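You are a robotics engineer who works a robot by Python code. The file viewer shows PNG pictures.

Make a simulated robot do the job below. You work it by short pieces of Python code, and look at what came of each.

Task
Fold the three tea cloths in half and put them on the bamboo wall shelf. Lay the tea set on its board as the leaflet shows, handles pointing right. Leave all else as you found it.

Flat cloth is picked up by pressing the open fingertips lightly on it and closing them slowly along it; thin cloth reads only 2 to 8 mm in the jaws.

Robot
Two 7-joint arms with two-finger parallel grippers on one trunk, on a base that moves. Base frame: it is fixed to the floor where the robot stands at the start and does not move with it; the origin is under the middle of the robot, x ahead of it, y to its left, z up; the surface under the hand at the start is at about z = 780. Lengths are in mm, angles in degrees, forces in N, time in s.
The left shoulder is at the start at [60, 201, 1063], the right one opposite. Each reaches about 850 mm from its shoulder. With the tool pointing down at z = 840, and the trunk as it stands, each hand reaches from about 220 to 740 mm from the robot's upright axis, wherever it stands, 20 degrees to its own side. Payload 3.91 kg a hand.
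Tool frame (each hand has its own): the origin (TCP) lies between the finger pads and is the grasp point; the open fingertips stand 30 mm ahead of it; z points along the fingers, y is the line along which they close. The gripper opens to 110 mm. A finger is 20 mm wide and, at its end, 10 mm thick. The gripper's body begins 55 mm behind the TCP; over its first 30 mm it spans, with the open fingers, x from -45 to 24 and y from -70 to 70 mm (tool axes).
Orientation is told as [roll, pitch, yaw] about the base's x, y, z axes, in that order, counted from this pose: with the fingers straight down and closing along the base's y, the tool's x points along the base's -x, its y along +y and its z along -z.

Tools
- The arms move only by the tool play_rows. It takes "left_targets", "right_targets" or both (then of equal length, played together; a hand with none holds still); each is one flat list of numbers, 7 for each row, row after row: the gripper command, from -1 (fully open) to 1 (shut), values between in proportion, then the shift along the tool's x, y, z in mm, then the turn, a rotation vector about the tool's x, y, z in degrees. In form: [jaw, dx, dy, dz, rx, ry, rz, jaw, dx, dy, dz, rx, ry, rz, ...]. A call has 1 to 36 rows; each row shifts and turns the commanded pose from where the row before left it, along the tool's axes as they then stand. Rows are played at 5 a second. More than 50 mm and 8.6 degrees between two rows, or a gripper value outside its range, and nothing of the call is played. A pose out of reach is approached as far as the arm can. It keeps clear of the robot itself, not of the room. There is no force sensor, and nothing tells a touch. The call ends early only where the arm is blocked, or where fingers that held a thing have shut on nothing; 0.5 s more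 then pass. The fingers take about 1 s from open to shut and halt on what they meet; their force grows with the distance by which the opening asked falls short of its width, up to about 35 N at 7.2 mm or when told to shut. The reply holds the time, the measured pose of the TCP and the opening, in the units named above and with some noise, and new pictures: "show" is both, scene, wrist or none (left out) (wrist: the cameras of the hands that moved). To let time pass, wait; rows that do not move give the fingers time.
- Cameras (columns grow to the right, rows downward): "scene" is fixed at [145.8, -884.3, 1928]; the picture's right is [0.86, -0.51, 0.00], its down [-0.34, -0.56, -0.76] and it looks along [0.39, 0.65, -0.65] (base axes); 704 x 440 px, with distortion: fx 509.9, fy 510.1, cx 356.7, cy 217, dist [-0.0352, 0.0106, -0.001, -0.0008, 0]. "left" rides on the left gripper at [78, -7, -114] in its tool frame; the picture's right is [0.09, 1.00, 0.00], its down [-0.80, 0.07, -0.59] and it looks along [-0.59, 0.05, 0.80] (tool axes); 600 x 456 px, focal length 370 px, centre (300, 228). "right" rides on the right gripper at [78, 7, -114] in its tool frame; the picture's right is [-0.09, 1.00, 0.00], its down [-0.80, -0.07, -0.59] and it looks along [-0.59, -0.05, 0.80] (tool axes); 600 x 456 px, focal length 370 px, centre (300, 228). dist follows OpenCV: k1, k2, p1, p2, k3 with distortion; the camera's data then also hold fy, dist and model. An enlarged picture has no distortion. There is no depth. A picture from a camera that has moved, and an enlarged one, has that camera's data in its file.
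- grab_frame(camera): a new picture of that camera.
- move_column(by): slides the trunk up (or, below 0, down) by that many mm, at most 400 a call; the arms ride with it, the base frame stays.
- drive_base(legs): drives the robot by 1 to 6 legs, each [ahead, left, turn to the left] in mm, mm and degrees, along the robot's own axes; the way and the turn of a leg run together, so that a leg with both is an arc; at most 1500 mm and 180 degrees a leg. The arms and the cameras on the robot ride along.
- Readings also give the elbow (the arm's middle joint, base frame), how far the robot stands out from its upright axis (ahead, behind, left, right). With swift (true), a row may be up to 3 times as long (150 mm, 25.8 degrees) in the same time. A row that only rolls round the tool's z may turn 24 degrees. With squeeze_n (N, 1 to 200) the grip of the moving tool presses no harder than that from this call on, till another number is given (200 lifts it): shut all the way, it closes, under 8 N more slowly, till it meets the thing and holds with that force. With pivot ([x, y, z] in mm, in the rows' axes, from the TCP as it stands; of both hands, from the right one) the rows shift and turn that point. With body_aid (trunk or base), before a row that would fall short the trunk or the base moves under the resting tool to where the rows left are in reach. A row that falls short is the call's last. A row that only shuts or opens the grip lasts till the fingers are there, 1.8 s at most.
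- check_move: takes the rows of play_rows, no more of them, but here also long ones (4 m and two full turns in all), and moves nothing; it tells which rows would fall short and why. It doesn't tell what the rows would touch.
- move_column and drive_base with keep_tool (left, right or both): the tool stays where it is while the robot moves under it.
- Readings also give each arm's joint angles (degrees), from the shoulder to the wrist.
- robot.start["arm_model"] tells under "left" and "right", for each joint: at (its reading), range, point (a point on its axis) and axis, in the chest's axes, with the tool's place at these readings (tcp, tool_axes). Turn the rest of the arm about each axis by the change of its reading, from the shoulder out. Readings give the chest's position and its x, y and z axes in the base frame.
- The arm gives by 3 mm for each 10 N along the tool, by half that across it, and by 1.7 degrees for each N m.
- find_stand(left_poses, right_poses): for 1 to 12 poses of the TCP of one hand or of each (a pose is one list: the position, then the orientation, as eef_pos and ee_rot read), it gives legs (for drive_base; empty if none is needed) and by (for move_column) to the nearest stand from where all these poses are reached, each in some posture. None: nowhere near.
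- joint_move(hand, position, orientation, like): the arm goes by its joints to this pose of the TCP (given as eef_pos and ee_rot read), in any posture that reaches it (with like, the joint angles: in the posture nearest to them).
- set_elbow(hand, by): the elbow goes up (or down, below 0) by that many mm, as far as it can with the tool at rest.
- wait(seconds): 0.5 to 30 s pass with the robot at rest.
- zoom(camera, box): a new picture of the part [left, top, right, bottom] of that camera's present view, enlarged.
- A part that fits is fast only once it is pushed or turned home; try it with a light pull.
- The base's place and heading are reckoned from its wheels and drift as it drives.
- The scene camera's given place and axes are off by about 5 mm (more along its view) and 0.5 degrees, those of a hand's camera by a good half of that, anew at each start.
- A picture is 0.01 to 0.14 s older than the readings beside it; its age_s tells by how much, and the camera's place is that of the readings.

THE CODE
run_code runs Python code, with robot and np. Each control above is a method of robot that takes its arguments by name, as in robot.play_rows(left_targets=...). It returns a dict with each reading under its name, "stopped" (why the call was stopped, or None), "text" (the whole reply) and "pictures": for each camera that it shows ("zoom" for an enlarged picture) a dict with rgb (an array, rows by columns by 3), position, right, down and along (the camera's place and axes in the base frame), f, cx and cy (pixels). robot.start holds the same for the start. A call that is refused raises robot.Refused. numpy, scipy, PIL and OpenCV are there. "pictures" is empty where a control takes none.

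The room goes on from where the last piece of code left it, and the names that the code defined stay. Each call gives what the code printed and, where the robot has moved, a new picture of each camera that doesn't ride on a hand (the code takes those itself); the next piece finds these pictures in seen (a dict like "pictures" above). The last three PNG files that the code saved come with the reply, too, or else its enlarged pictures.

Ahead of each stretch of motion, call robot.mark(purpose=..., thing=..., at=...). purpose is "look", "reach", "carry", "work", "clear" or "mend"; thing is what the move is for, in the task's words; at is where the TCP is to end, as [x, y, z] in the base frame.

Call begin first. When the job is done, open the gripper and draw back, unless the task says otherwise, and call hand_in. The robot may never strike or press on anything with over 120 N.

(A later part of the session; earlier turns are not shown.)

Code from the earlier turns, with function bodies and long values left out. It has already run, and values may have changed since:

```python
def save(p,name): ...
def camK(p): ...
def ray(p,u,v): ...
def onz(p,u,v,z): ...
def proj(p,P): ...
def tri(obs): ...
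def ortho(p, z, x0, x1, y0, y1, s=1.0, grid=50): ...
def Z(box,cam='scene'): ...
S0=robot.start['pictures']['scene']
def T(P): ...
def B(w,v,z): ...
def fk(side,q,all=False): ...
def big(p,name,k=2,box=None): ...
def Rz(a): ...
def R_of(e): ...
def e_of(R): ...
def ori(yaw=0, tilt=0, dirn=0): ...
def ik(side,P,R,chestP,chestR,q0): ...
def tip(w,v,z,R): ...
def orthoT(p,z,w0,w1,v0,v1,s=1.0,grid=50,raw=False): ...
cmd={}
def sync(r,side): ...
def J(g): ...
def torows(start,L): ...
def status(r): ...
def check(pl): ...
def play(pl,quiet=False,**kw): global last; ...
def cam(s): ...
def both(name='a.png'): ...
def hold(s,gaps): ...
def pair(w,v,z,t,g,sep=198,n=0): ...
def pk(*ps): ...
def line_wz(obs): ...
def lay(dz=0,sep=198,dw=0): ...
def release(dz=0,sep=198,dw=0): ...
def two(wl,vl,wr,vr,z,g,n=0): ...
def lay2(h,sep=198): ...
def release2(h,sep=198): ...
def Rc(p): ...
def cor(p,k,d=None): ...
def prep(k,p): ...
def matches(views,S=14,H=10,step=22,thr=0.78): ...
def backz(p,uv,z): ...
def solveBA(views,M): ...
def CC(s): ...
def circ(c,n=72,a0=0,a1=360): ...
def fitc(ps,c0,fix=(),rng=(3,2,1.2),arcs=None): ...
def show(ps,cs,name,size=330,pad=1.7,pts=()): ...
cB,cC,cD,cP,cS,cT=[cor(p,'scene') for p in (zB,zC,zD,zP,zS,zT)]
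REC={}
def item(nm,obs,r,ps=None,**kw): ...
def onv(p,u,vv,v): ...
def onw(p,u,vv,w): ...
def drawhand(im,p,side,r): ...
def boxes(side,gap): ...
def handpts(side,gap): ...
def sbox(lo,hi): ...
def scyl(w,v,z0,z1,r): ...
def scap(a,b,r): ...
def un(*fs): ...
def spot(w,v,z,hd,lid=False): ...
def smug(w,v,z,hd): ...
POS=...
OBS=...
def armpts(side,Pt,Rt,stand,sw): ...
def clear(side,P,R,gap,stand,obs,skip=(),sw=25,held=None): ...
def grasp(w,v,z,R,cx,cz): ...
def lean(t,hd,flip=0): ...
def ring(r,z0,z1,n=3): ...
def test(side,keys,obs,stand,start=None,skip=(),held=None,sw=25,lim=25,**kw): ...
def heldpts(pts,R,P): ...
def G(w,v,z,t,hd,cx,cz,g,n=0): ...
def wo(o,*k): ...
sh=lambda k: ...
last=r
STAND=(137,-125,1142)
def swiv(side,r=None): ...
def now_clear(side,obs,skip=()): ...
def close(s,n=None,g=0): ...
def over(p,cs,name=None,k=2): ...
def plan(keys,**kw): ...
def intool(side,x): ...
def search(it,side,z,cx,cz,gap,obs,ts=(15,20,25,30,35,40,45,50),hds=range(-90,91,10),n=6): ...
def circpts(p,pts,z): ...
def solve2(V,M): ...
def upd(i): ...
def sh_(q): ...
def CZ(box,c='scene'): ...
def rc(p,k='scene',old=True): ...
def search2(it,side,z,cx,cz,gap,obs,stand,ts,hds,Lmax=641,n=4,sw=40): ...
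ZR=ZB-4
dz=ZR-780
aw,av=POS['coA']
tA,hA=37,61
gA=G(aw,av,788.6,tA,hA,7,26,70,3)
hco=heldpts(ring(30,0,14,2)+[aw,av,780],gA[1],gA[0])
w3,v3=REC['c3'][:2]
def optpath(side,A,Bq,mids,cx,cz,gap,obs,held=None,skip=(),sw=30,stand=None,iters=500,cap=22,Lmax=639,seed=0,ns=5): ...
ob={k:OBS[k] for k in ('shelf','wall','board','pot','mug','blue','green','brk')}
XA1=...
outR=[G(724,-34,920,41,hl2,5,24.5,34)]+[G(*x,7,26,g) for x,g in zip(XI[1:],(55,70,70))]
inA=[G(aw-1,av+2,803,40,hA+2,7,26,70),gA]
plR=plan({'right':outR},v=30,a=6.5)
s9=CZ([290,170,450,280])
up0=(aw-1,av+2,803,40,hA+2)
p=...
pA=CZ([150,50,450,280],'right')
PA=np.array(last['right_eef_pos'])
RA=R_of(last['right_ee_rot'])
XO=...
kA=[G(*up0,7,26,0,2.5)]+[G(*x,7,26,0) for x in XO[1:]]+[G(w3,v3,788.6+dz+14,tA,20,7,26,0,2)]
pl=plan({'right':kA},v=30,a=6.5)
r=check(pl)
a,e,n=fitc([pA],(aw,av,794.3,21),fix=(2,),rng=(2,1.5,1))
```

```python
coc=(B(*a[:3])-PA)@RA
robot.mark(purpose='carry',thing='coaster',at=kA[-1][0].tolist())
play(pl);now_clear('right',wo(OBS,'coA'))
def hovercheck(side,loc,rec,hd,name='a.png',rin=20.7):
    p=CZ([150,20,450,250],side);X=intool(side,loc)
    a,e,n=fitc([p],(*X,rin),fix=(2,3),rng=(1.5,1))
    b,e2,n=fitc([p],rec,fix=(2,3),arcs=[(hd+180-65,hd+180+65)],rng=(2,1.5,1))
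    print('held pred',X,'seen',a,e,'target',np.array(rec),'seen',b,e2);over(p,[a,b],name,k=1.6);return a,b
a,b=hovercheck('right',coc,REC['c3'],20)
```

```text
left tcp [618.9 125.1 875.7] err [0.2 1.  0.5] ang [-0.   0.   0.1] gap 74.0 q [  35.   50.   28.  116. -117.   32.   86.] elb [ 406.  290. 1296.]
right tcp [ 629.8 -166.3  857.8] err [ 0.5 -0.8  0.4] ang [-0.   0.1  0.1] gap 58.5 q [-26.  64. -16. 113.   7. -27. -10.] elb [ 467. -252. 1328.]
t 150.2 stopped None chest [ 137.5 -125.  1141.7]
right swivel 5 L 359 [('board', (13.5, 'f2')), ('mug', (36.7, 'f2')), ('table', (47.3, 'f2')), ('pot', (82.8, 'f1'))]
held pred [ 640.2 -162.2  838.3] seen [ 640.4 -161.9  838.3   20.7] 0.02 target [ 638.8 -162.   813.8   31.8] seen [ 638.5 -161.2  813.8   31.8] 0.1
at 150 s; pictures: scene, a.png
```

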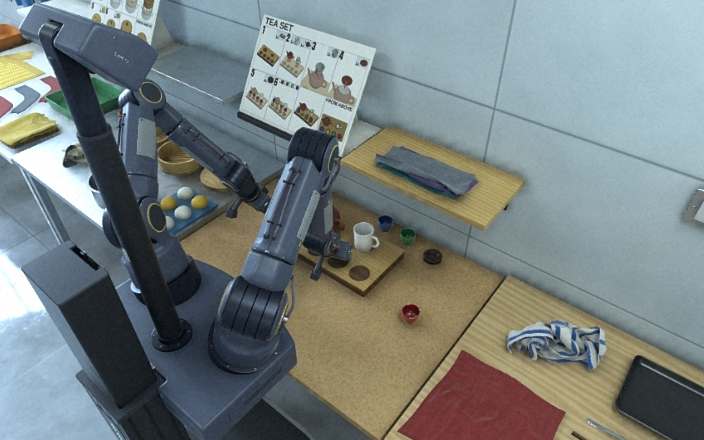

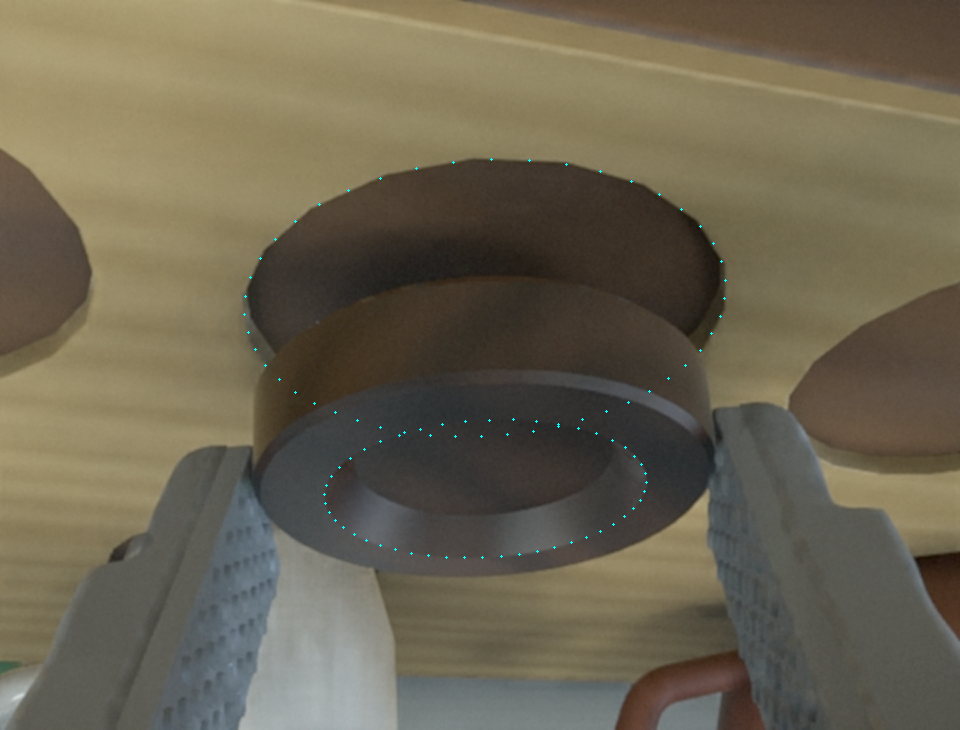

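```python
def setdown(side,d,z,t,hd,cx,cz,n=3):
    P=cmd[side][0]+cmd[side][1]@np.array([cx,0,cz]);w,v,_=T(P)
    k=G(w+d[0],v+d[1],z,t,hd,cx,cz,0,n);play(plan({side:[k]},win=1));return w+d[0],v+d[1]
def leave(side,gap,keys,thing,nextthing,obs=None,sw=10,v=38,a=7.5):
    obs=obs or OBS;old=cmd[side];st=list(old[:2])+[gap]
    test(side,keys,obs,STAND,start=st,v=v,a=a,sw=sw,lim=20)
    cmd[side]=st;pl=plan({side:keys},v=v,a=a);r=check(pl);cmd[side]=old
    assert 'every row' in r['text']
    return pl
def doleave(side,gap,pl,thing,nextthing,n=3):
    robot.mark(purpose='clear',thing=thing,at=pl[side][min(n,len(pl[side])-1)][0].tolist())
    play({side:hold(side,[gap])+pl[side]});now_clear(side,OBS)
w,v=setdown('right',(b-a)[:2],788.6+dz+0.4,tA,20,7,26)
p=CZ([150,20,450,250],'right');save(p,'a.png')
OBS['coA']=scyl(w3,v3,ZR,ZR+14.3,30)
bw,bv=POS['coB']
keys=[G(w-12,v-5,850,tA,20,7,26,70),G(690,-320,870,38,15,7,26,72),G(bw-30,bv-8,828,40,12,7,26,72)]
plR=leave('right',70,keys,'coaster','coaster')
```

```text
left tcp [618.9 125.1 875.6] err [0.3 1.  0.4] ang [-0.   0.   0.1] gap 74.0 q [  35.   50.   28.  116. -117.   32.   86.] elb [ 406.  290. 1296.]
right tcp [ 627.6 -164.9  844.4] err [ 0.2 -0.2  0.6] ang [-0.   0.1  0.1] gap 58.5 q [-26.  66. -15. 112.   6. -28. -10.] elb [ 473. -249. 1316.]
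t 151.3 stopped None chest [ 137.5 -125.  1141.7]
right 12 rows Lmax 511 {'board': (3.7, 'f1', 1), 'coA': (3.9, 'f2', 1)}
12 rows: every row is in reach
at 151 s; pictures: scene, a.png
```

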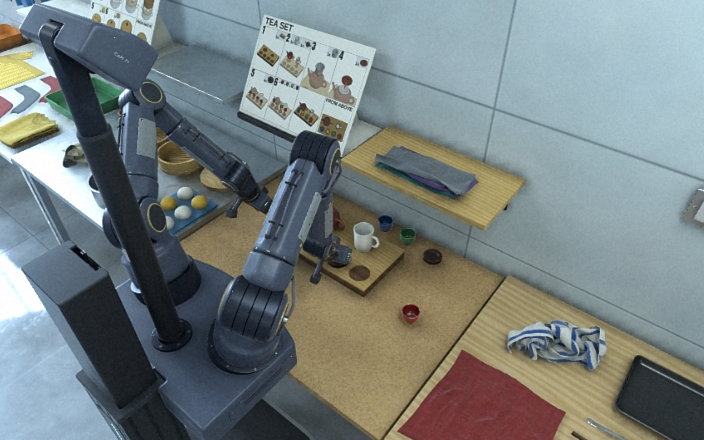

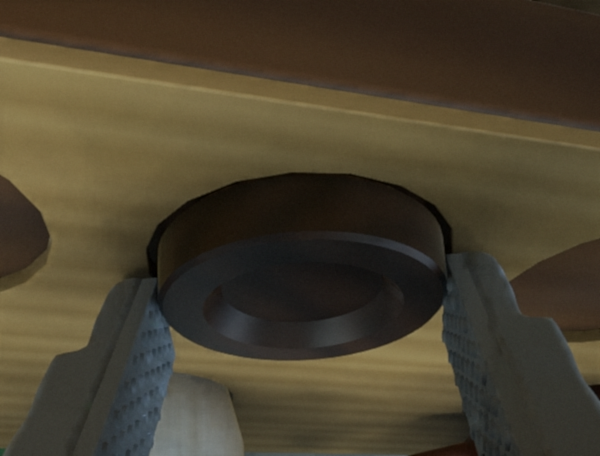

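```python
def nextpick(side,gap,keys,thing,nextthing,sw=10,v=38,a=7.5):
    pl=leave(side,gap,keys,thing,nextthing,sw=sw,v=v,a=a)
    robot.mark(purpose='clear',thing=thing,at=cmd[side][0].tolist())
    play({side:hold(side,[gap])},quiet=True)
    robot.mark(purpose='reach',thing=nextthing,at=keys[-1][0].tolist())
    play(pl);now_clear(side,OBS)
def scenefit(it,z,r,box=None):
    u,v=proj(cor(S0,'scene'),B(*POS[it],z));p=CZ([u-30,v-22,u+30,v+22]);c,e,n=fitc([p],(*POS[it],z,r),fix=(2,),rng=(3,2,1));print(it,'scene',c,e,'was',POS[it]);return c,e,p
c,e,p=scenefit('coB',794.3,20.7);assert np.hypot(*(c[:2]-POS['coB']))<2.5 and e<0.25
bw,bv=POS['coB']=tuple(c[:2])
gB=G(bw,bv,789.2,37,12,7,26,72,3)
nextpick('right',70,[G(w-12,v-5,850,tA,20,7,26,70),G(690,-320,870,38,15,7,26,72),G(bw-25,bv-6,828,39,12,7,26,72),gB],'coaster','coaster right of the board')
p=CZ([150,20,450,250],'right');over(p,[(bw,bv,794.3,20.7)],'a.png',k=1);save(CZ([275,200,395,290]),'b.png')
```

```text
coB scene [ 855.7 -364.8  794.3   20.9] 0.09 was (854.5, -365.90000000000003)
right 15 rows Lmax 557 {'table': (3.7, 'f1', 15), 'board': (3.8, 'f1', 1), 'coA': (3.9, 'f2', 1), 'coB': (5.2, 'f2', 14)}
15 rows: every row is in reach
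left tcp [619.  124.5 875.8] err [0.3 0.4 0.6] ang [-0.   0.   0.1] gap 74.0 q [  35.   50.   28.  116. -117.   32.   86.] elb [ 405.  290. 1296.]
right tcp [ 846.1 -367.3  814.8] err [ 0.3 -0.4  0.6] ang [0.3 0.2 0. ] gap 72.5 q [ 14.  74.   2.  62. -22.   7. -12.] elb [ 509. -433. 1205.]
t 156.0 stopped None chest [ 138.  -125.7 1141.6]
right swivel 23 L 558 [('table', (4.1, 'f2')), ('coB', (5.5, 'f2')), ('board', (27.5, 'f1b')), ('green', (27.7, 'f1b'))]
at 156 s; pictures: scene, a.png, b.png
```

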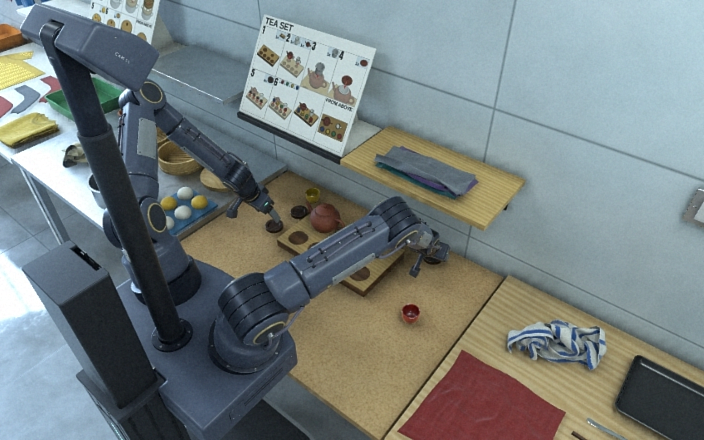

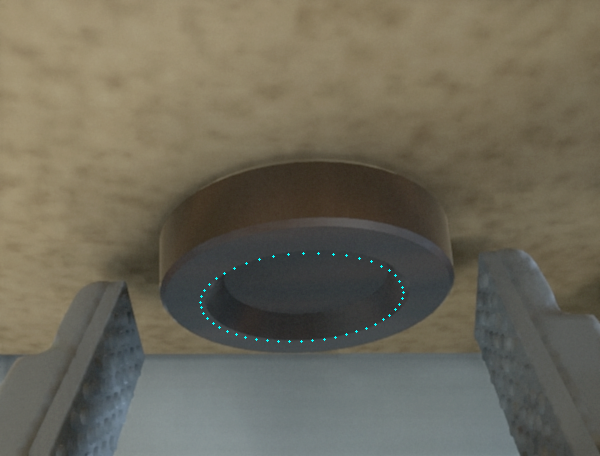

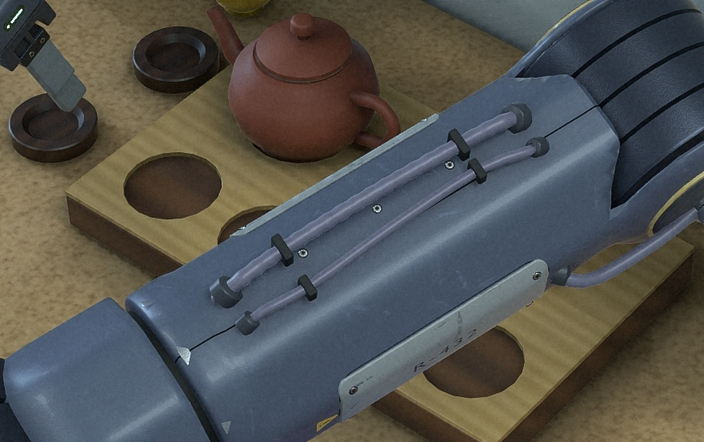

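```python
HELD={}
def grip(side,it,ztop,rin,n=20,gap=(55,61)):
    close(side,n);assert gap[0]<last[side+'_finger_gap']<gap[1]
    p=CZ([150,20,450,280],side);a,e,_=fitc([p],(*POS[it],ztop,rin),fix=(2,3),rng=(2,1.5,1));print('in hand',a,e)
    P=np.array(last[side+'_eef_pos']);R=R_of(last[side+'_ee_rot']);HELD[side]=(B(*a[:3])-P)@R;return p,a
def aim(side,w,v,ztop,t,hd,n=2):
    R=lean(t,hd);return (B(w,v,ztop)-R@HELD[side],R,0,n)
def carry(side,it,keys,thing,r,h,sw=10,v=35,a=7.5):
    P,R=cmd[side][:2];hp_=heldpts(ring(r,0,h,2)+[*POS[it],780],R,P)
    test(side,[(*k[:2],2*r,k[3]) for k in keys],wo(OBS,it),STAND,start=[P,R,2*r],held=hp_,skip=('table',),v=v,a=a,sw=sw,lim=20)
    pl=plan({side:keys},v=v,a=a);rr=check(pl);assert 'every row' in rr['text'];return pl
def docarry(side,pl,thing):
    robot.mark(purpose='carry',thing=thing,at=pl[side][-1][0].tolist());play(pl)
p,a=grip('right','coB',794.3,20.7)
w4,v4=REC['c4'][:2]
pl=carry('right','coB',[G(bw-8,bv-3,812,38,12,7,26,0,2),G(770,-350,850,37,12,7,26,0),G(665,-275,850,37,10,7,26,0),aim('right',w4,v4,794.3+dz+12,37,10)],'coaster',30,14)
docarry('right',pl,'coaster');a,b=hovercheck('right',HELD['right'],REC['c4'],10)
```

```text
left tcp [619.  124.5 875.8] err [0.3 0.4 0.6] ang [-0.   0.   0.1] gap 74.0 q [  35.   50.   28.  116. -117.   32.   86.] elb [ 405.  290. 1296.]
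right tcp [ 845.7 -366.9  814.7] err [-0.1 -0.   0.5] ang [-0.1  0.1 -0. ] gap 59.2 q [ 13.  74.   2.  62. -22.   7. -11.] elb [ 510. -431. 1206.]
t 157.6 stopped None chest [ 138.  -125.7 1141.6]
in hand [ 854.8 -364.7  794.3   20.7] 0.01
right 13 rows Lmax 556 {'board': (8.0, 'held', 13), 'coA': (13.2, 'f1', 13), 'shelf': (19.0, 'arm', 3)}
13 rows: every row is in reach
left tcp [618.9 125.  875.7] err [0.2 0.9 0.5] ang [-0.   0.   0.1] gap 74.0 q [  35.   50.   28.  116. -117.   32.   86.] elb [ 406.  290. 1296.]
right tcp [ 630.2 -245.4  857.2] err [0.2 0.3 0.7] ang [-0.  -0.   0.2] gap 59.2 q [-20.  61. -20. 117.   3. -30.  -4.] elb [ 472. -286. 1331.]
t 160.9 stopped None chest [ 137.5 -125.2 1141.6]
held pred [ 639.5 -243.4  836.8] seen [ 639.5 -243.4  836.8   20.7] 0.08 target [ 639.2 -243.8  813.8   31.7] seen [ 639.3 -243.   813.8   31.7] 0.08
at 161 s; pictures: scene, a.png
```

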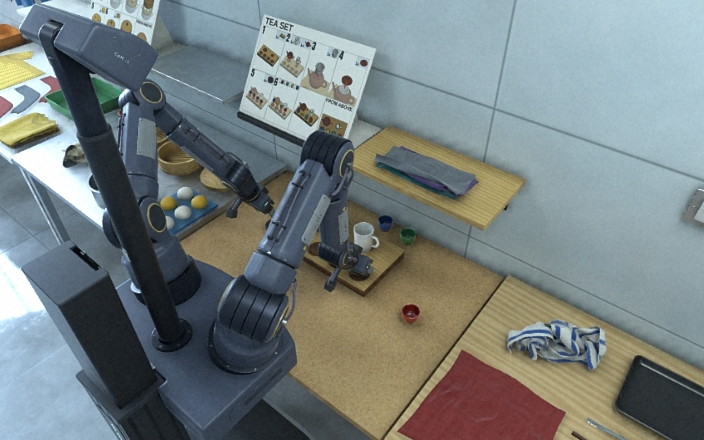

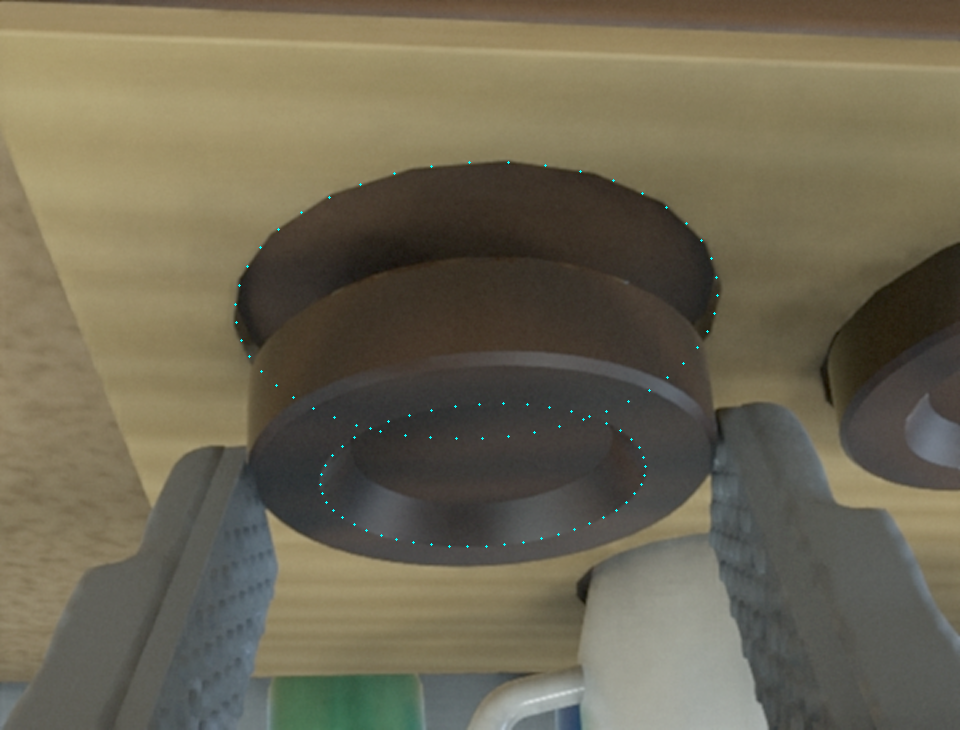

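```python
p=CZ([150,20,450,250],'right');pts=[((u+.5)/1.6-.5,(v+.5)/1.6-.5) for u,v in [(354,465),(613,450),(483,501),(400,491),(570,486)]]
for d in (3,4,5,6,7): print(d,circpts(p,pts,a[2]-d),a[:2])
def lower(side,d,ztop,n=3):
    P,R,_=cmd[side];X=T(P+R@HELD[side]);k=(P+B(d[0],d[1],ztop-X[2]),R,0,n);play(plan({side:[k]},win=1));return T(k[0]+R@HELD[side])
X=lower('right',(b-a)[:2],794.3+dz-0.3);save(CZ([150,20,450,250],'right'),'a.png')
OBS['coB']=scyl(w4,v4,ZR,ZR+14.3,30)
rw,rv=POS['red']
nextpick('right',70,[G(w4-12,v4-3,850,37,10,7,26,70),G(rw-15,rv+50,868,32,-8,0,20,66),G(rw-20,rv+3,852,30,-10,0,20,66)],'coaster','red cup')
c,e,p=scenefit('co1',794.3,20.7);p2=CZ([200,0,420,170],'left');c2,e2,_=fitc([p2],c,fix=(2,3),rng=(2,1.5,1));print(c2,e2);over(p2,[c2],'b.png',k=1)
```

```text
3 [ 634.6 -243.5  833.8   16.9] [ 639.5 -243.4]
4 [ 636.5 -243.3  832.8   17.2] [ 639.5 -243.4]
5 [ 638.4 -243.   831.8   17.4] [ 639.5 -243.4]
6 [ 640.4 -242.7  830.8   17.7] [ 639.5 -243.4]
7 [ 642.3 -242.5  829.8   17.9] [ 639.5 -243.4]
left tcp [618.9 125.  875.8] err [0.2 0.9 0.6] ang [ 0.  -0.1  0.1] gap 74.0 q [  35.   50.   28.  116. -117.   32.   86.] elb [ 406.  290. 1296.]
right tcp [ 630.6 -246.1  844.8] err [ 0.7 -0.7  0.6] ang [0.  0.  0.2] gap 59.2 q [-19.  63. -20. 116.   3. -32.  -4.] elb [ 480. -286. 1320.]
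t 162.0 stopped None chest [ 137.4 -125.2 1141.7]
right 9 rows Lmax 341 {'board': (3.9, 'f1', 1), 'coB': (4.9, 'f1', 1), 'coA': (6.3, 'f1', 1)}
9 rows: every row is in reach
left tcp [618.9 124.4 875.8] err [0.2 0.3 0.6] ang [-0.   0.   0.1] gap 74.0 q [  35.   50.   28.  116. -117.   32.   86.] elb [ 406.  290. 1296.]
right tcp [ 581.9 -442.   869.2] err [-0.1 -1.7 -0.1] ang [ 0.3 -0.1  0.3] gap 67.2 q [  4.  46. -23. 122.  -9. -23.  -2.] elb [ 437. -424. 1357.]
t 165.1 stopped None chest [ 137.4 -125.8 1141.7]
right swivel 3 L 315 [('red', (22.2, 'f1')), ('table', (57.5, 'f2')), ('board', (103.1, 'f1b')), ('coB', (131.7, 'f1b'))]
co1 scene [648.5 125.  794.3  20.9] 0.07 was (647.8, 123.5)
[649.1 125.4 794.3  20.9] 0.08
at 165 s; pictures: scene, a.png, b.png
```

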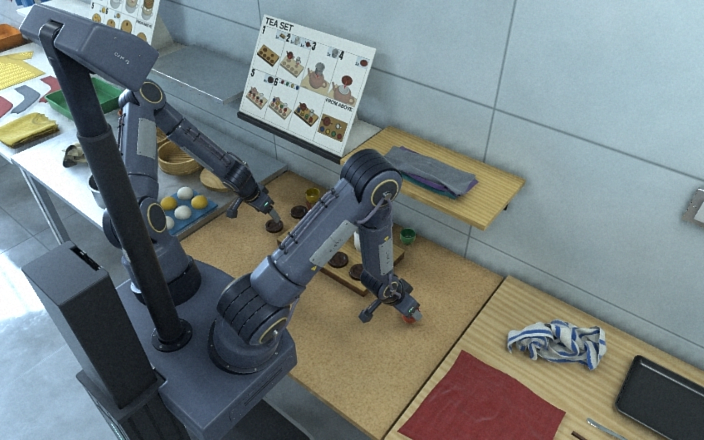

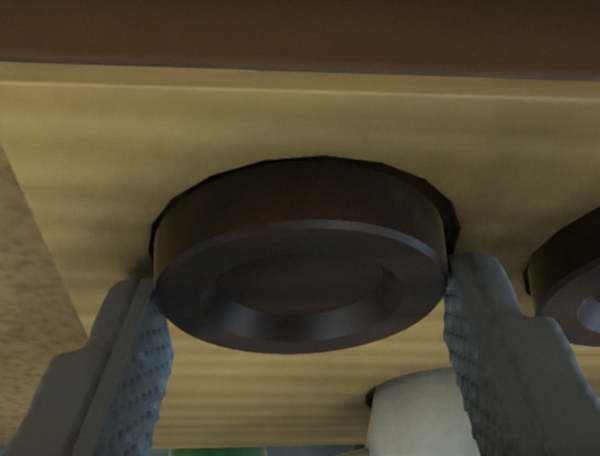

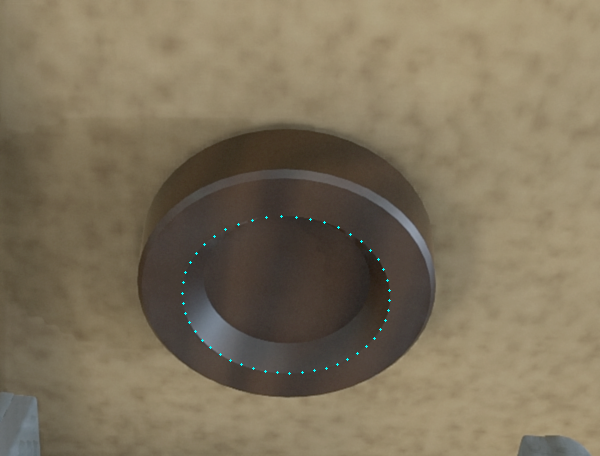

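```python
POS['co1']=(648.9,125.2);cw,cv=POS['co1']
g1=G(cw,cv,789.2,25,0,7,26,72,4)
test('left',[g1],OBS,STAND,v=25,lim=20)
robot.mark(purpose='reach',thing='near left coaster',at=g1[0].tolist());play(plan({'left':[g1]},v=25),quiet=True)
p,a=grip('left','co1',794.3,20.8);over(p,[a],'b.png',k=1)
w2,v2=REC['c2'][:2]
pl=carry('left','co1',[G(cw,cv-3,832,25,0,7,26,0,2.5),G(640,60,848,25,-5,7,26,0),G(w2-3,v2+25,845,25,-12,7,26,0),aim('left',w2,v2,794.3+dz+12,25,-12)],'coaster',30,14)
docarry('left',pl,'coaster');a,b=hovercheck('left',HELD['left'],REC['c2'],-12,rin=20.8)
```

```text
left 6 rows Lmax 390 {'table': (3.8, 'f1', 6), 'co1': (4.3, 'f2', 6), 'board': (18.6, 'f2b', 4)}
left tcp [644.  125.5 816.6] err [-0.2  0.3  0.9] ang [0.1 0.2 0.1] gap 59.2 q [  35.   61.   26.  107. -124.   33.   87.] elb [ 436.  292. 1238.]
right tcp [ 582.2 -441.2  869.5] err [ 0.2 -0.8  0.2] ang [ 0.3 -0.1  0.3] gap 67.2 q [  4.  46. -24. 122.  -8. -23.  -2.] elb [ 437. -423. 1357.]
t 168.5 stopped None chest [ 137.5 -125.8 1141.6]
in hand [648.5 125.2 794.3  20.8] 0.16
left 12 rows Lmax 390 {'board': (8.4, 'held', 12), 'coA': (13.5, 'f2', 12), 'pot': (18.9, 'held', 8)}
12 rows: every row is in reach
left tcp [634.5 -79.2 859. ] err [ 0.5 -0.4  0.6] ang [0.2 0.  0.1] gap 59.0 q [  10.   67.   32.  106. -114.   45.   90.] elb [ 501.  173. 1246.]
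right tcp [ 582.2 -441.7  869.4] err [ 0.2 -1.4  0.1] ang [ 0.3 -0.1  0.3] gap 67.2 q [  4.  46. -24. 122.  -8. -23.  -2.] elb [ 437. -423. 1357.]
t 171.3 stopped None chest [ 137.6 -126.4 1141.6]
held pred [638.9 -80.4 836.7] seen [639.2 -80.2 836.7  20.8] 0.13 target [638.3 -80.1 813.8  31.7] seen [638.3 -79.9 813.8  31.7] 0.09
at 171 s; pictures: scene, b.png, a.png
```

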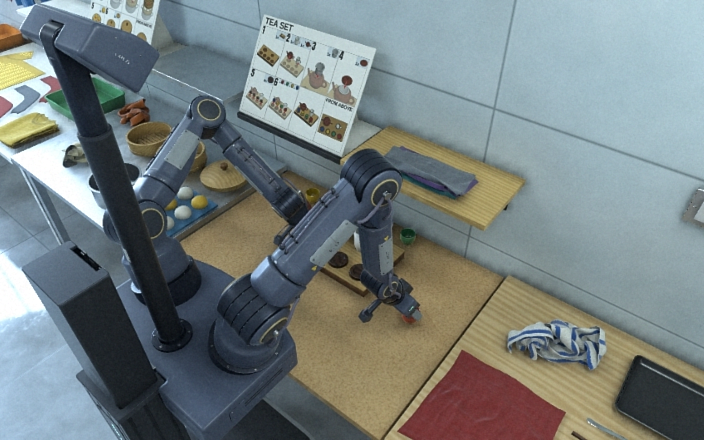

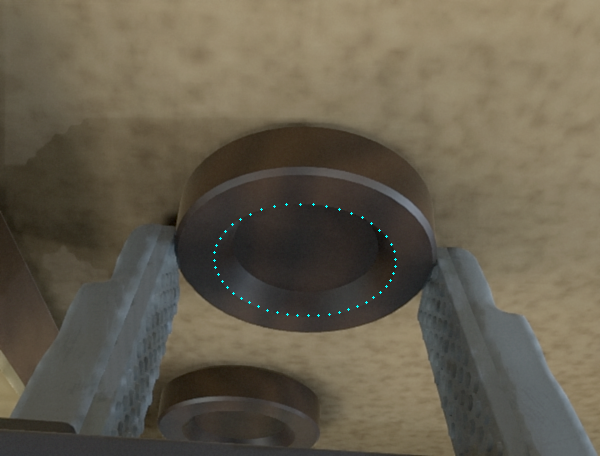

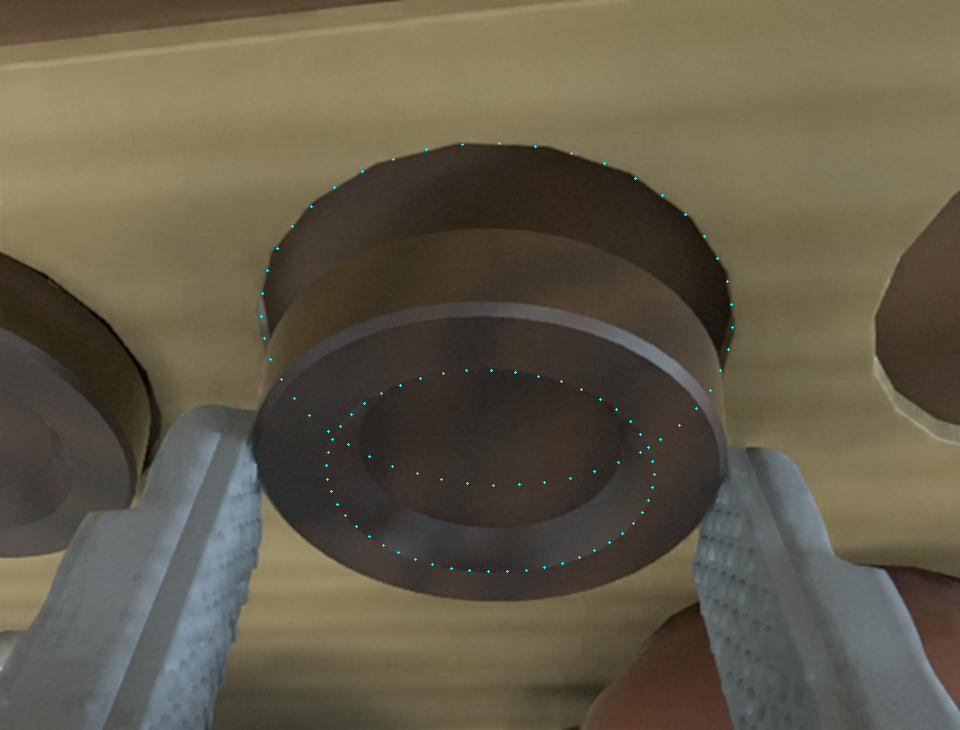

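```python
X=lower('left',(b-a)[:2],794.3+dz-0.3);pS=CZ([150,20,450,250],'left')
OBS['co1']=scyl(w2,v2,ZR,ZR+14.3,30)
p=CZ([270,190,330,234]);c,e,n=fitc([p],(*POS['co2'],794.3,20.8),fix=(2,),rng=(3,2,1));print(c,e,POS['co2'])
c_,e_,n=fitc([rc(cS)],(*POS['co2'],794.3,20.8),fix=(2,),rng=(3,2,1));print(c_,e_)
save(np.hstack([pS['rgb'][:442],over(p,[c],k=1)]),'a.png')
POS['co2']=tuple(c_[:2]);cw,cv=POS['co2']
g2=G(cw,cv,789.2,33,-50,7,26,71,3)
keys=[G(w2-10,v2+3,850,25,-12,7,26,70),G(650,70,868,30,-32,7,26,70),G(cw-22,cv+30,835,33,-50,7,26,71),g2]
pl=leave('left',70,keys,'','',sw=25)
```

```text
left tcp [633.2 -78.7 846.6] err [ 0.1 -0.2  0.5] ang [0.2 0.1 0.1] gap 59.0 q [  11.   69.   31.  106. -116.   45.   91.] elb [ 505.  173. 1236.]
right tcp [ 582.2 -441.6  869.4] err [ 0.3 -1.3  0.1] ang [ 0.3 -0.1  0.3] gap 67.2 q [  4.  46. -24. 122.  -8. -23.  -2.] elb [ 437. -423. 1357.]
t 172.7 stopped None chest [ 137.6 -126.4 1141.7]
[754.7 109.4 794.3  21.5] 0.22 (751.9, 107.4)
[752.2 109.1 794.3  21. ] 0.09
left 13 rows Lmax 518 {'table': (3.7, 'f1', 13), 'co2': (4.0, 'f2', 12), 'co1': (4.4, 'f2', 1), 'board': (4.9, 'f1', 1), 'coA': (6.8, 'f2', 1), 'yel': (12.2, 'f1', 13)}
13 rows: every row is in reach
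at 173 s; pictures: scene, a.png
```

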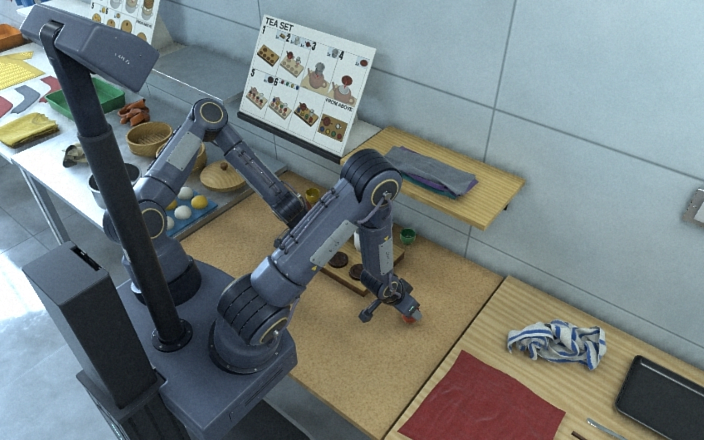

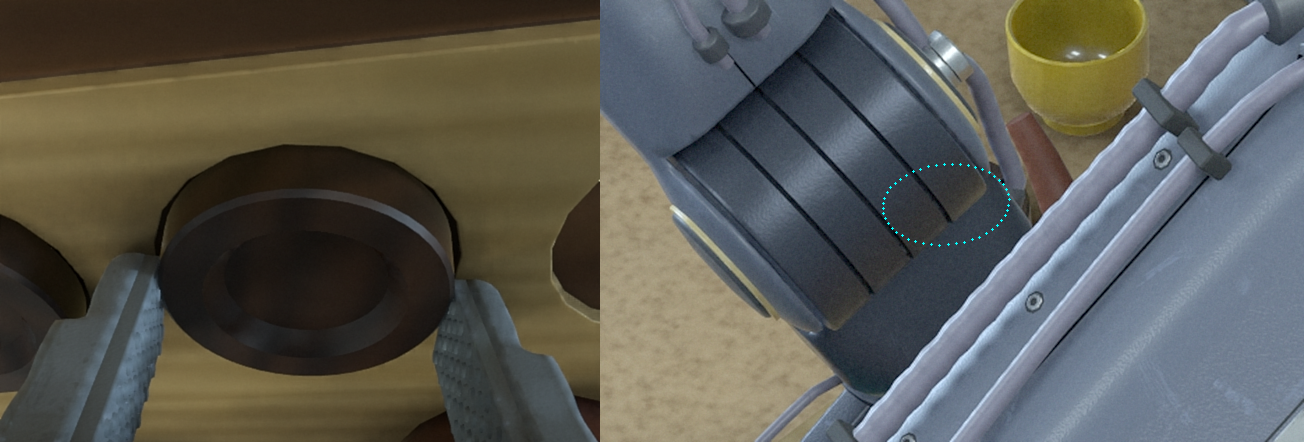

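```python
nextpick('left',70,keys,'coaster','last coaster',sw=25)
p=CZ([150,20,450,250],'left');over(p,[(cw,cv,794.3,20.8)],'a.png',k=1)
```

```text
left 13 rows Lmax 518 {'table': (3.7, 'f1', 13), 'co2': (4.0, 'f2', 12), 'co1': (4.4, 'f2', 1), 'board': (4.9, 'f1', 1), 'coA': (6.8, 'f2', 1), 'yel': (12.2, 'f1', 13)}
13 rows: every row is in reach
left tcp [746.8 116.4 815.5] err [-0.1  1.   0.7] ang [ 0.1  0.3 -0. ] gap 70.0 q [ 45.  76.  47.  74. -59.  33. -40.] elb [ 426.  322. 1137.]
right tcp [ 582.1 -441.1  869.6] err [ 0.2 -0.7  0.3] ang [ 0.3 -0.1  0.3] gap 67.2 q [  4.  46. -23. 122.  -8. -23.  -2.] elb [ 438. -423. 1357.]
t 176.6 stopped None chest [ 137.6 -125.5 1143. ]
left swivel 66 L 518 [('co2', (3.1, 'f2')), ('table', (4.4, 'f1')), ('yel', (12.8, 'f1')), ('board', (14.6, 'f2'))]
at 177 s; pictures: scene, a.png
```

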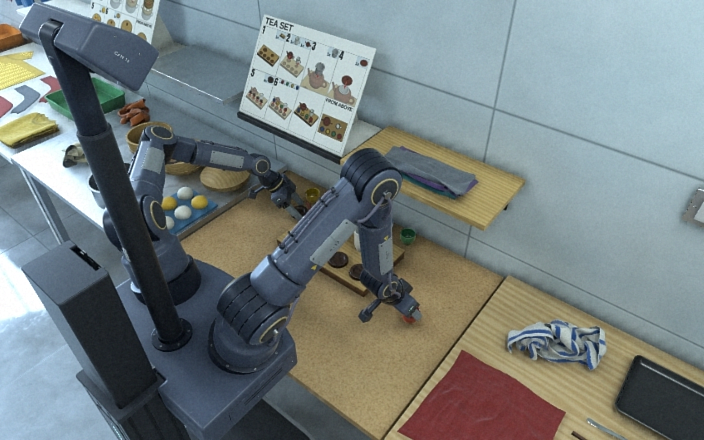

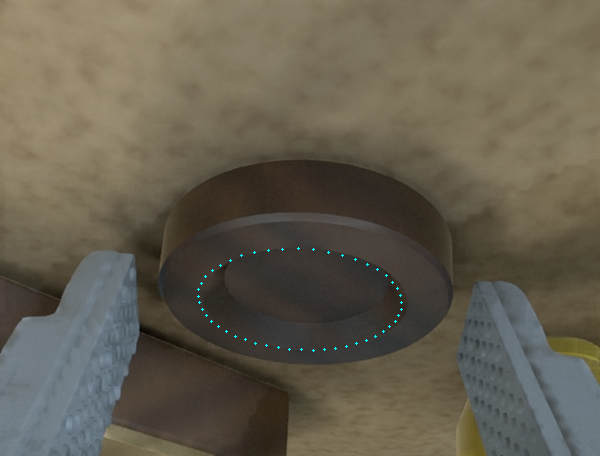

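```python
p,a=grip('left','co2',794.3,20.8)
w1,v1=REC['c1'][:2]
pl=carry('left','co2',[G(cw-8,cv+6,808,33,-50,7,26,0,2),G(690,112,845,33,-42,7,26,0),G(642,45,846,33,-28,7,26,0),aim('left',w1,v1,794.3+dz+12,33,-22)],'coaster',30,14,sw=25)
docarry('left',pl,'coaster');a,b=hovercheck('left',HELD['left'],REC['c1'],-22,rin=20.8)
```

```text
left tcp [747.6 116.1 815.2] err [0.7 0.7 0.4] ang [ 0. -0. -0.] gap 59.0 q [ 45.  77.  47.  74. -59.  33. -41.] elb [ 426.  322. 1136.]
right tcp [ 582.2 -441.   869.5] err [ 0.3 -0.6  0.2] ang [ 0.3 -0.1  0.3] gap 67.2 q [  4.  46. -23. 122.  -8. -23.  -2.] elb [ 438. -423. 1357.]
t 178.3 stopped None chest [ 137.7 -125.6 1143. ]
in hand [753.9 109.5 794.3  20.8] 0.09
left 11 rows Lmax 517 {'board': (7.9, 'held', 11), 'co1': (14.7, 'f2', 11), 'yel': (16.2, 'f1', 1)}
11 rows: every row is in reach
left tcp [629.1   4.6 857.7] err [ 0.1 -0.2  0.7] ang [0.2 0.1 0.2] gap 59.0 q [-19.  59. -25. 115. -24. -24.   9.] elb [ 469.   44. 1338.]
right tcp [ 582.1 -441.8  869.3] err [ 0.1 -1.4 -0. ] ang [ 0.3 -0.1  0.3] gap 67.2 q [  4.  46. -24. 122.  -8. -23.  -2.] elb [ 438. -423. 1357.]
t 181.1 stopped None chest [ 137.5 -126.7 1142.3]
held pred [637.9   1.8 836.8] seen [637.9   1.2 836.8  20.8] 0.12 target [637.8   1.9 813.8  31.7] seen [637.2   1.8 813.8  31.7] 0.09
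at 181 s; pictures: scene, a.png
```

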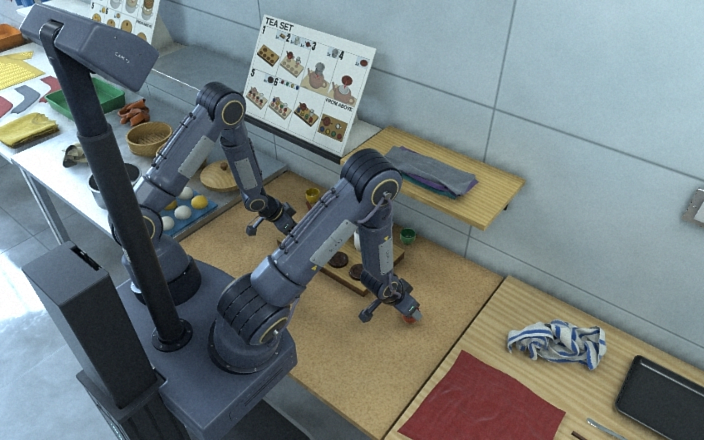

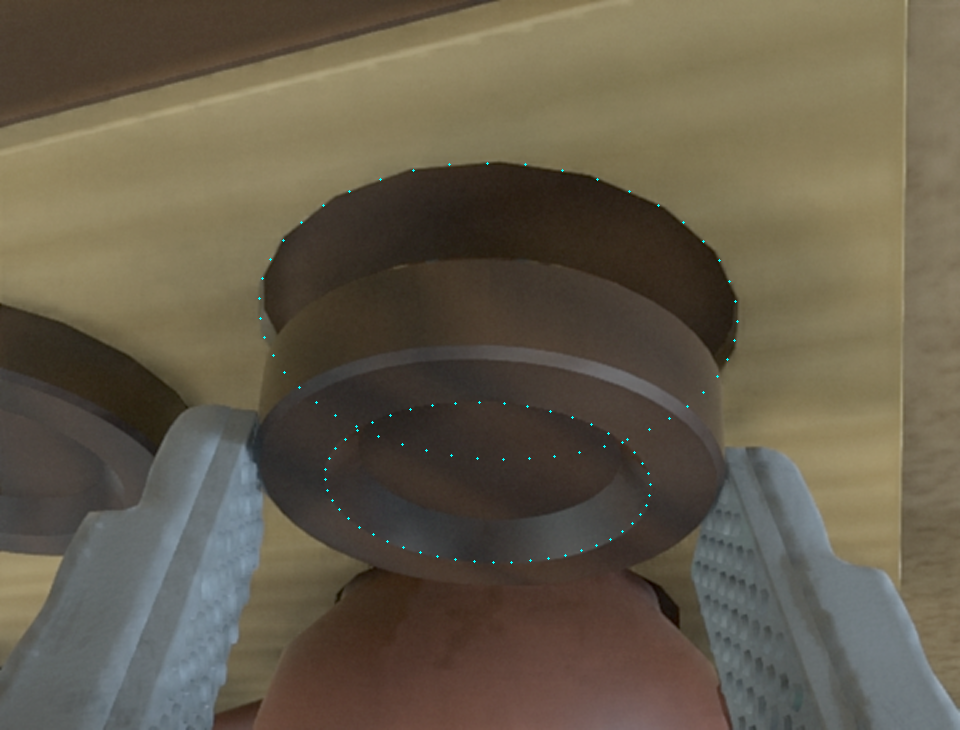

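```python
X=lower('left',(b-a)[:2],794.3+dz-0.3);pS=CZ([150,20,450,250],'left')
OBS['co2']=scyl(w1,v1,ZR,ZR+14.3,30)
c,e,p=scenefit('yel',820.5,22.7);assert np.hypot(*(c[:2]-POS['yel']))<4 and e<0.3
POS['yel']=tuple(c[:2]);yw,yv=POS['yel']
gY=G(yw,yv,809,38,-30,0,20,64,3)
keys=[G(w1-10,v1+4,850,33,-22,7,26,70),G(670,115,868,36,-26,4,22,66),G(yw-35,yv+20,848,40,-30,0,20,64),gY]
nextpick('left',70,keys,'coaster','yellow cup',sw=10)
p=CZ([150,20,450,280],'left');save(np.hstack([pS['rgb'],over(p,[(yw,yv,820.5,22.7)],k=1)]),'a.png')
p2=CZ([170,0,430,200],'right');c2,e2,_=fitc([p2],(*POS['red'],820.3,22.8),fix=(2,),rng=(2,1.5,1));print(c2,e2);over(p2,[c2],'b.png',k=1)
```

```text
left tcp [628.2   4.7 845. ] err [-0.1 -0.6  0.3] ang [0.2 0.1 0.1] gap 59.0 q [-19.  62. -25. 115. -24. -26.   9.] elb [ 476.   40. 1327.]
right tcp [ 582.1 -441.7  869.3] err [ 0.1 -1.3 -0. ] ang [ 0.3 -0.1  0.3] gap 67.2 q [  4.  46. -24. 122.  -8. -23.  -2.] elb [ 438. -423. 1357.]
t 182.4 stopped None chest [ 137.5 -126.5 1142.3]
yel scene [833.6 119.  820.5  23. ] 0.08 was (833.9, 117.60000000000001)
left 13 rows Lmax 551 {'board': (4.2, 'f1', 1), 'co2': (4.9, 'f1', 1), 'yel': (5.9, 'f2', 12), 'co1': (7.6, 'f2', 1), 'table': (14.5, 'f1', 13)}
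13 rows: every row is in reach
left tcp [823.2 125.  825.3] err [ 0.3 -0.2  0.5] ang [ 0.2 -0.1 -0.2] gap 66.0 q [   8.   72.  -17.   64. -115.  -25.   78.] elb [ 512.  155. 1227.]
right tcp [ 582.1 -441.4  869.4] err [ 0.2 -1.   0.1] ang [ 0.3 -0.1  0.3] gap 67.2 q [  4.  46. -23. 122.  -8. -23.  -2.] elb [ 438. -423. 1357.]
t 186.1 stopped None chest [ 137.9 -126.  1142.8]
left swivel 3 L 551 [('yel', (6.9, 'f2')), ('table', (14.8, 'f2')), ('shelf', (23.8, 'arm')), ('board', (24.8, 'f2b'))]
[ 612.2 -444.9  820.3   23.9] 0.17
at 186 s; pictures: scene, a.png, b.png
```

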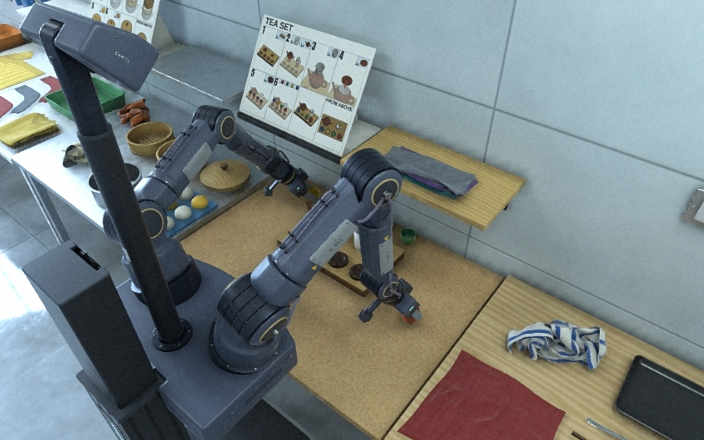

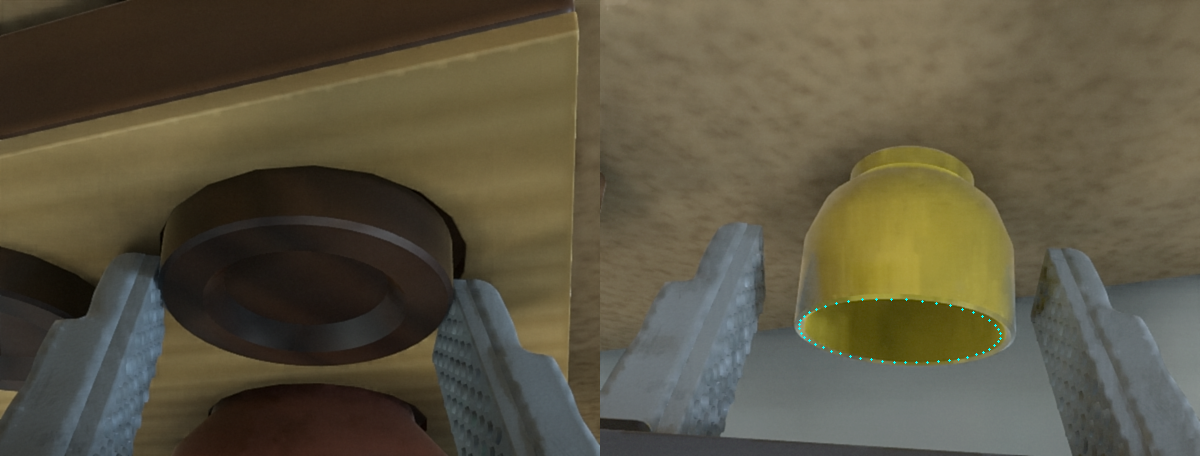

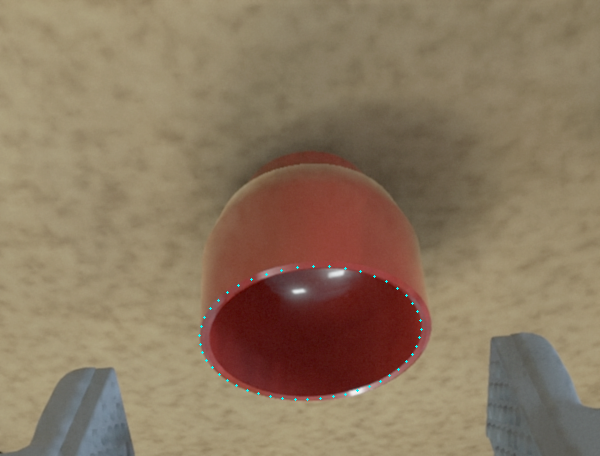

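```python
p,a=grip('left','yel',820.5,22.9,n=15,gap=(44,52))
DZC=38.6
def cuphover(side,rec,hd,name='a.png'):
    p=CZ([150,20,450,280],side);X=intool(side,HELD[side])
    a,e,n=fitc([p],(*X,22.9),fix=(2,3),rng=(1.2,.8))
    b,e2,n=fitc([p],(*rec[:2],ZR+14.3,20.8),fix=(2,3),arcs=[(hd+180-75,hd+180+75)],rng=(2,1.5,1))
    print('held pred',X,'seen',a,e,'target',np.array(rec),'seen',b,e2);over(p,[a,b,(a[0],a[1],a[2]-40.5,15.3)],name,k=1.6);return a,b
pl=carry('left','yel',[G(yw-10,yv+5,822,38,-30,0,20,0,1.5),G(730,130,862,38,-27,0,20,0),G(640,70,885,38,-20,0,20,0),G(w2-3,v2+25,878,38,-12,0,20,0),aim('left',w2,v2,820.5+DZC+16,38,-12)],'cup',25,41,sw=0)
docarry('left',pl,'yellow cup');a,b=cuphover('left',REC['c2'],-12)
```

```text
left tcp [823.1 125.2 825.6] err [0.1 0.  0.8] ang [ 0.   0.2 -0.2] gap 48.8 q [   8.   72.  -18.   64. -115.  -25.   79.] elb [ 513.  154. 1227.]
right tcp [ 582.1 -441.4  869.4] err [ 0.2 -1.   0.1] ang [ 0.3 -0.1  0.3] gap 67.2 q [  4.  46. -23. 122.  -8. -23.  -2.] elb [ 438. -423. 1357.]
t 187.9 stopped None chest [ 137.9 -126.  1142.8]
in hand [832.8 118.9 820.5  22.9] 0.23
left 16 rows Lmax 550 {'co1': (11.3, 'held', 16)}
16 rows: every row is in reach
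left tcp [627.6 -76.2 880.5] err [0.5 0.9 0.3] ang [0.  0.3 0.2] gap 48.8 q [-40.  64. -28. 116.   5. -25.   9.] elb [ 430.  -56. 1347.]
right tcp [ 582.1 -442.   869.2] err [ 0.1 -1.6 -0.1] ang [ 0.3 -0.1  0.3] gap 67.2 q [  4.  46. -23. 122.  -8. -23.  -2.] elb [ 438. -423. 1357.]
t 192.5 stopped None chest [ 137.4 -126.8 1142.6]
held pred [638.8 -79.1 875.4] seen [639.  -79.9 875.4  22.9] 0.16 target [638.3 -80.1 813.8  31.7] seen [637.1 -78.9 824.1  20.8] 0.08
at 192 s; pictures: scene, a.png
```

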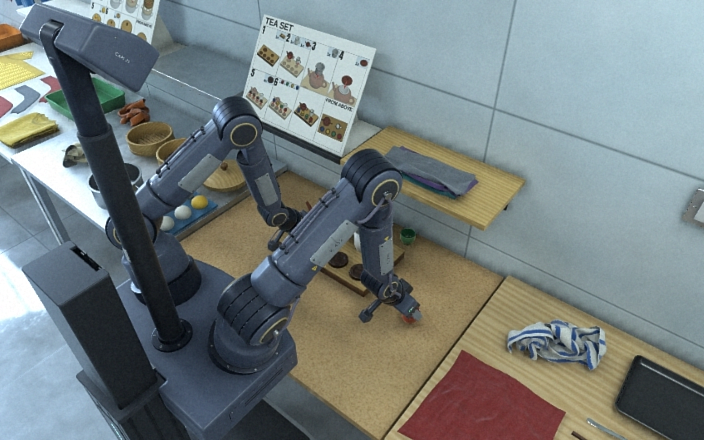

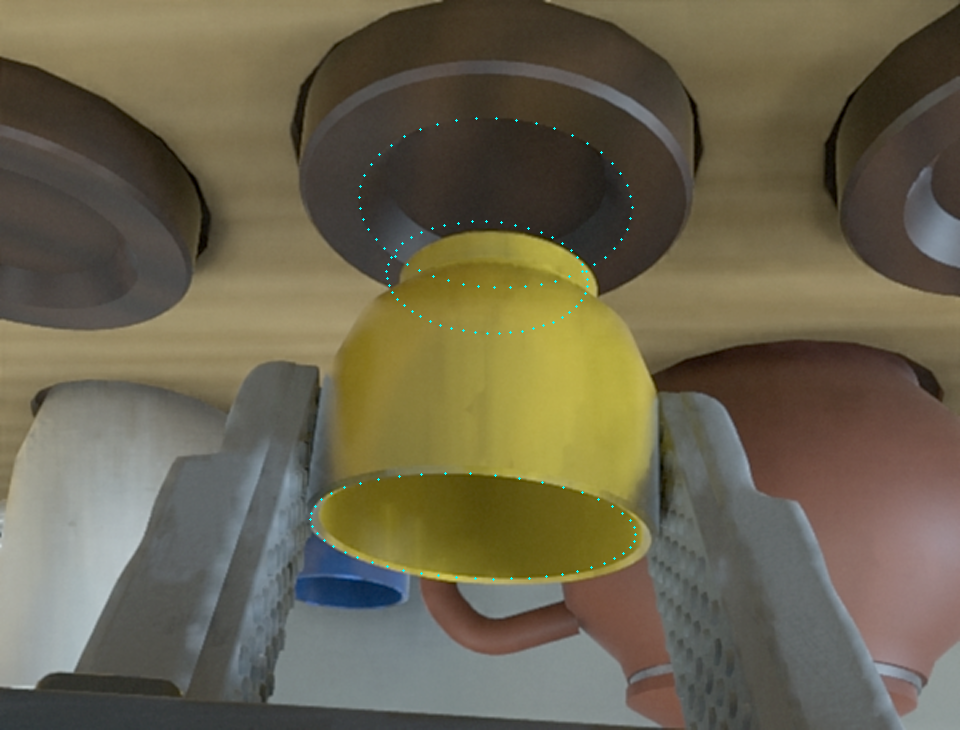

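```python
X=lower('left',(-1.7,0),820.5+DZC-0.4,n=3.5);pS=CZ([150,20,450,280],'left');save(pS,'a.png')
OBS['yel']=scyl(w2,v2,818,859.5,25)
keys=[G(w2-30,v2+8,895,38,-12,0,20,64),G(540,90,950,25,-5,0,20,80),G(500,170,990,15,0,0,20,100)]
pl=leave('left',64,keys,'','',sw=0)
```

```text
left tcp [625.8 -76.9 864.5] err [0.4 0.2 0.7] ang [-0.   0.2  0.1] gap 48.8 q [-39.  67. -28. 115.   4. -27.  11.] elb [ 438.  -65. 1332.]
right tcp [ 581.9 -442.1  869.4] err [-0.  -1.7  0.1] ang [ 0.3 -0.1  0.3] gap 67.2 q [  4.  46. -23. 122.  -8. -23.  -2.] elb [ 438. -423. 1357.]
t 193.7 stopped None chest [ 137.1 -127.  1142.6]
left 11 rows Lmax 347 {'yel': (5.8, 'f2', 2), 'co1': (14.1, 'f2', 1), 'co2': (17.0, 'f1', 1)}
11 rows: every row is in reach
at 194 s; pictures: scene, a.png
```

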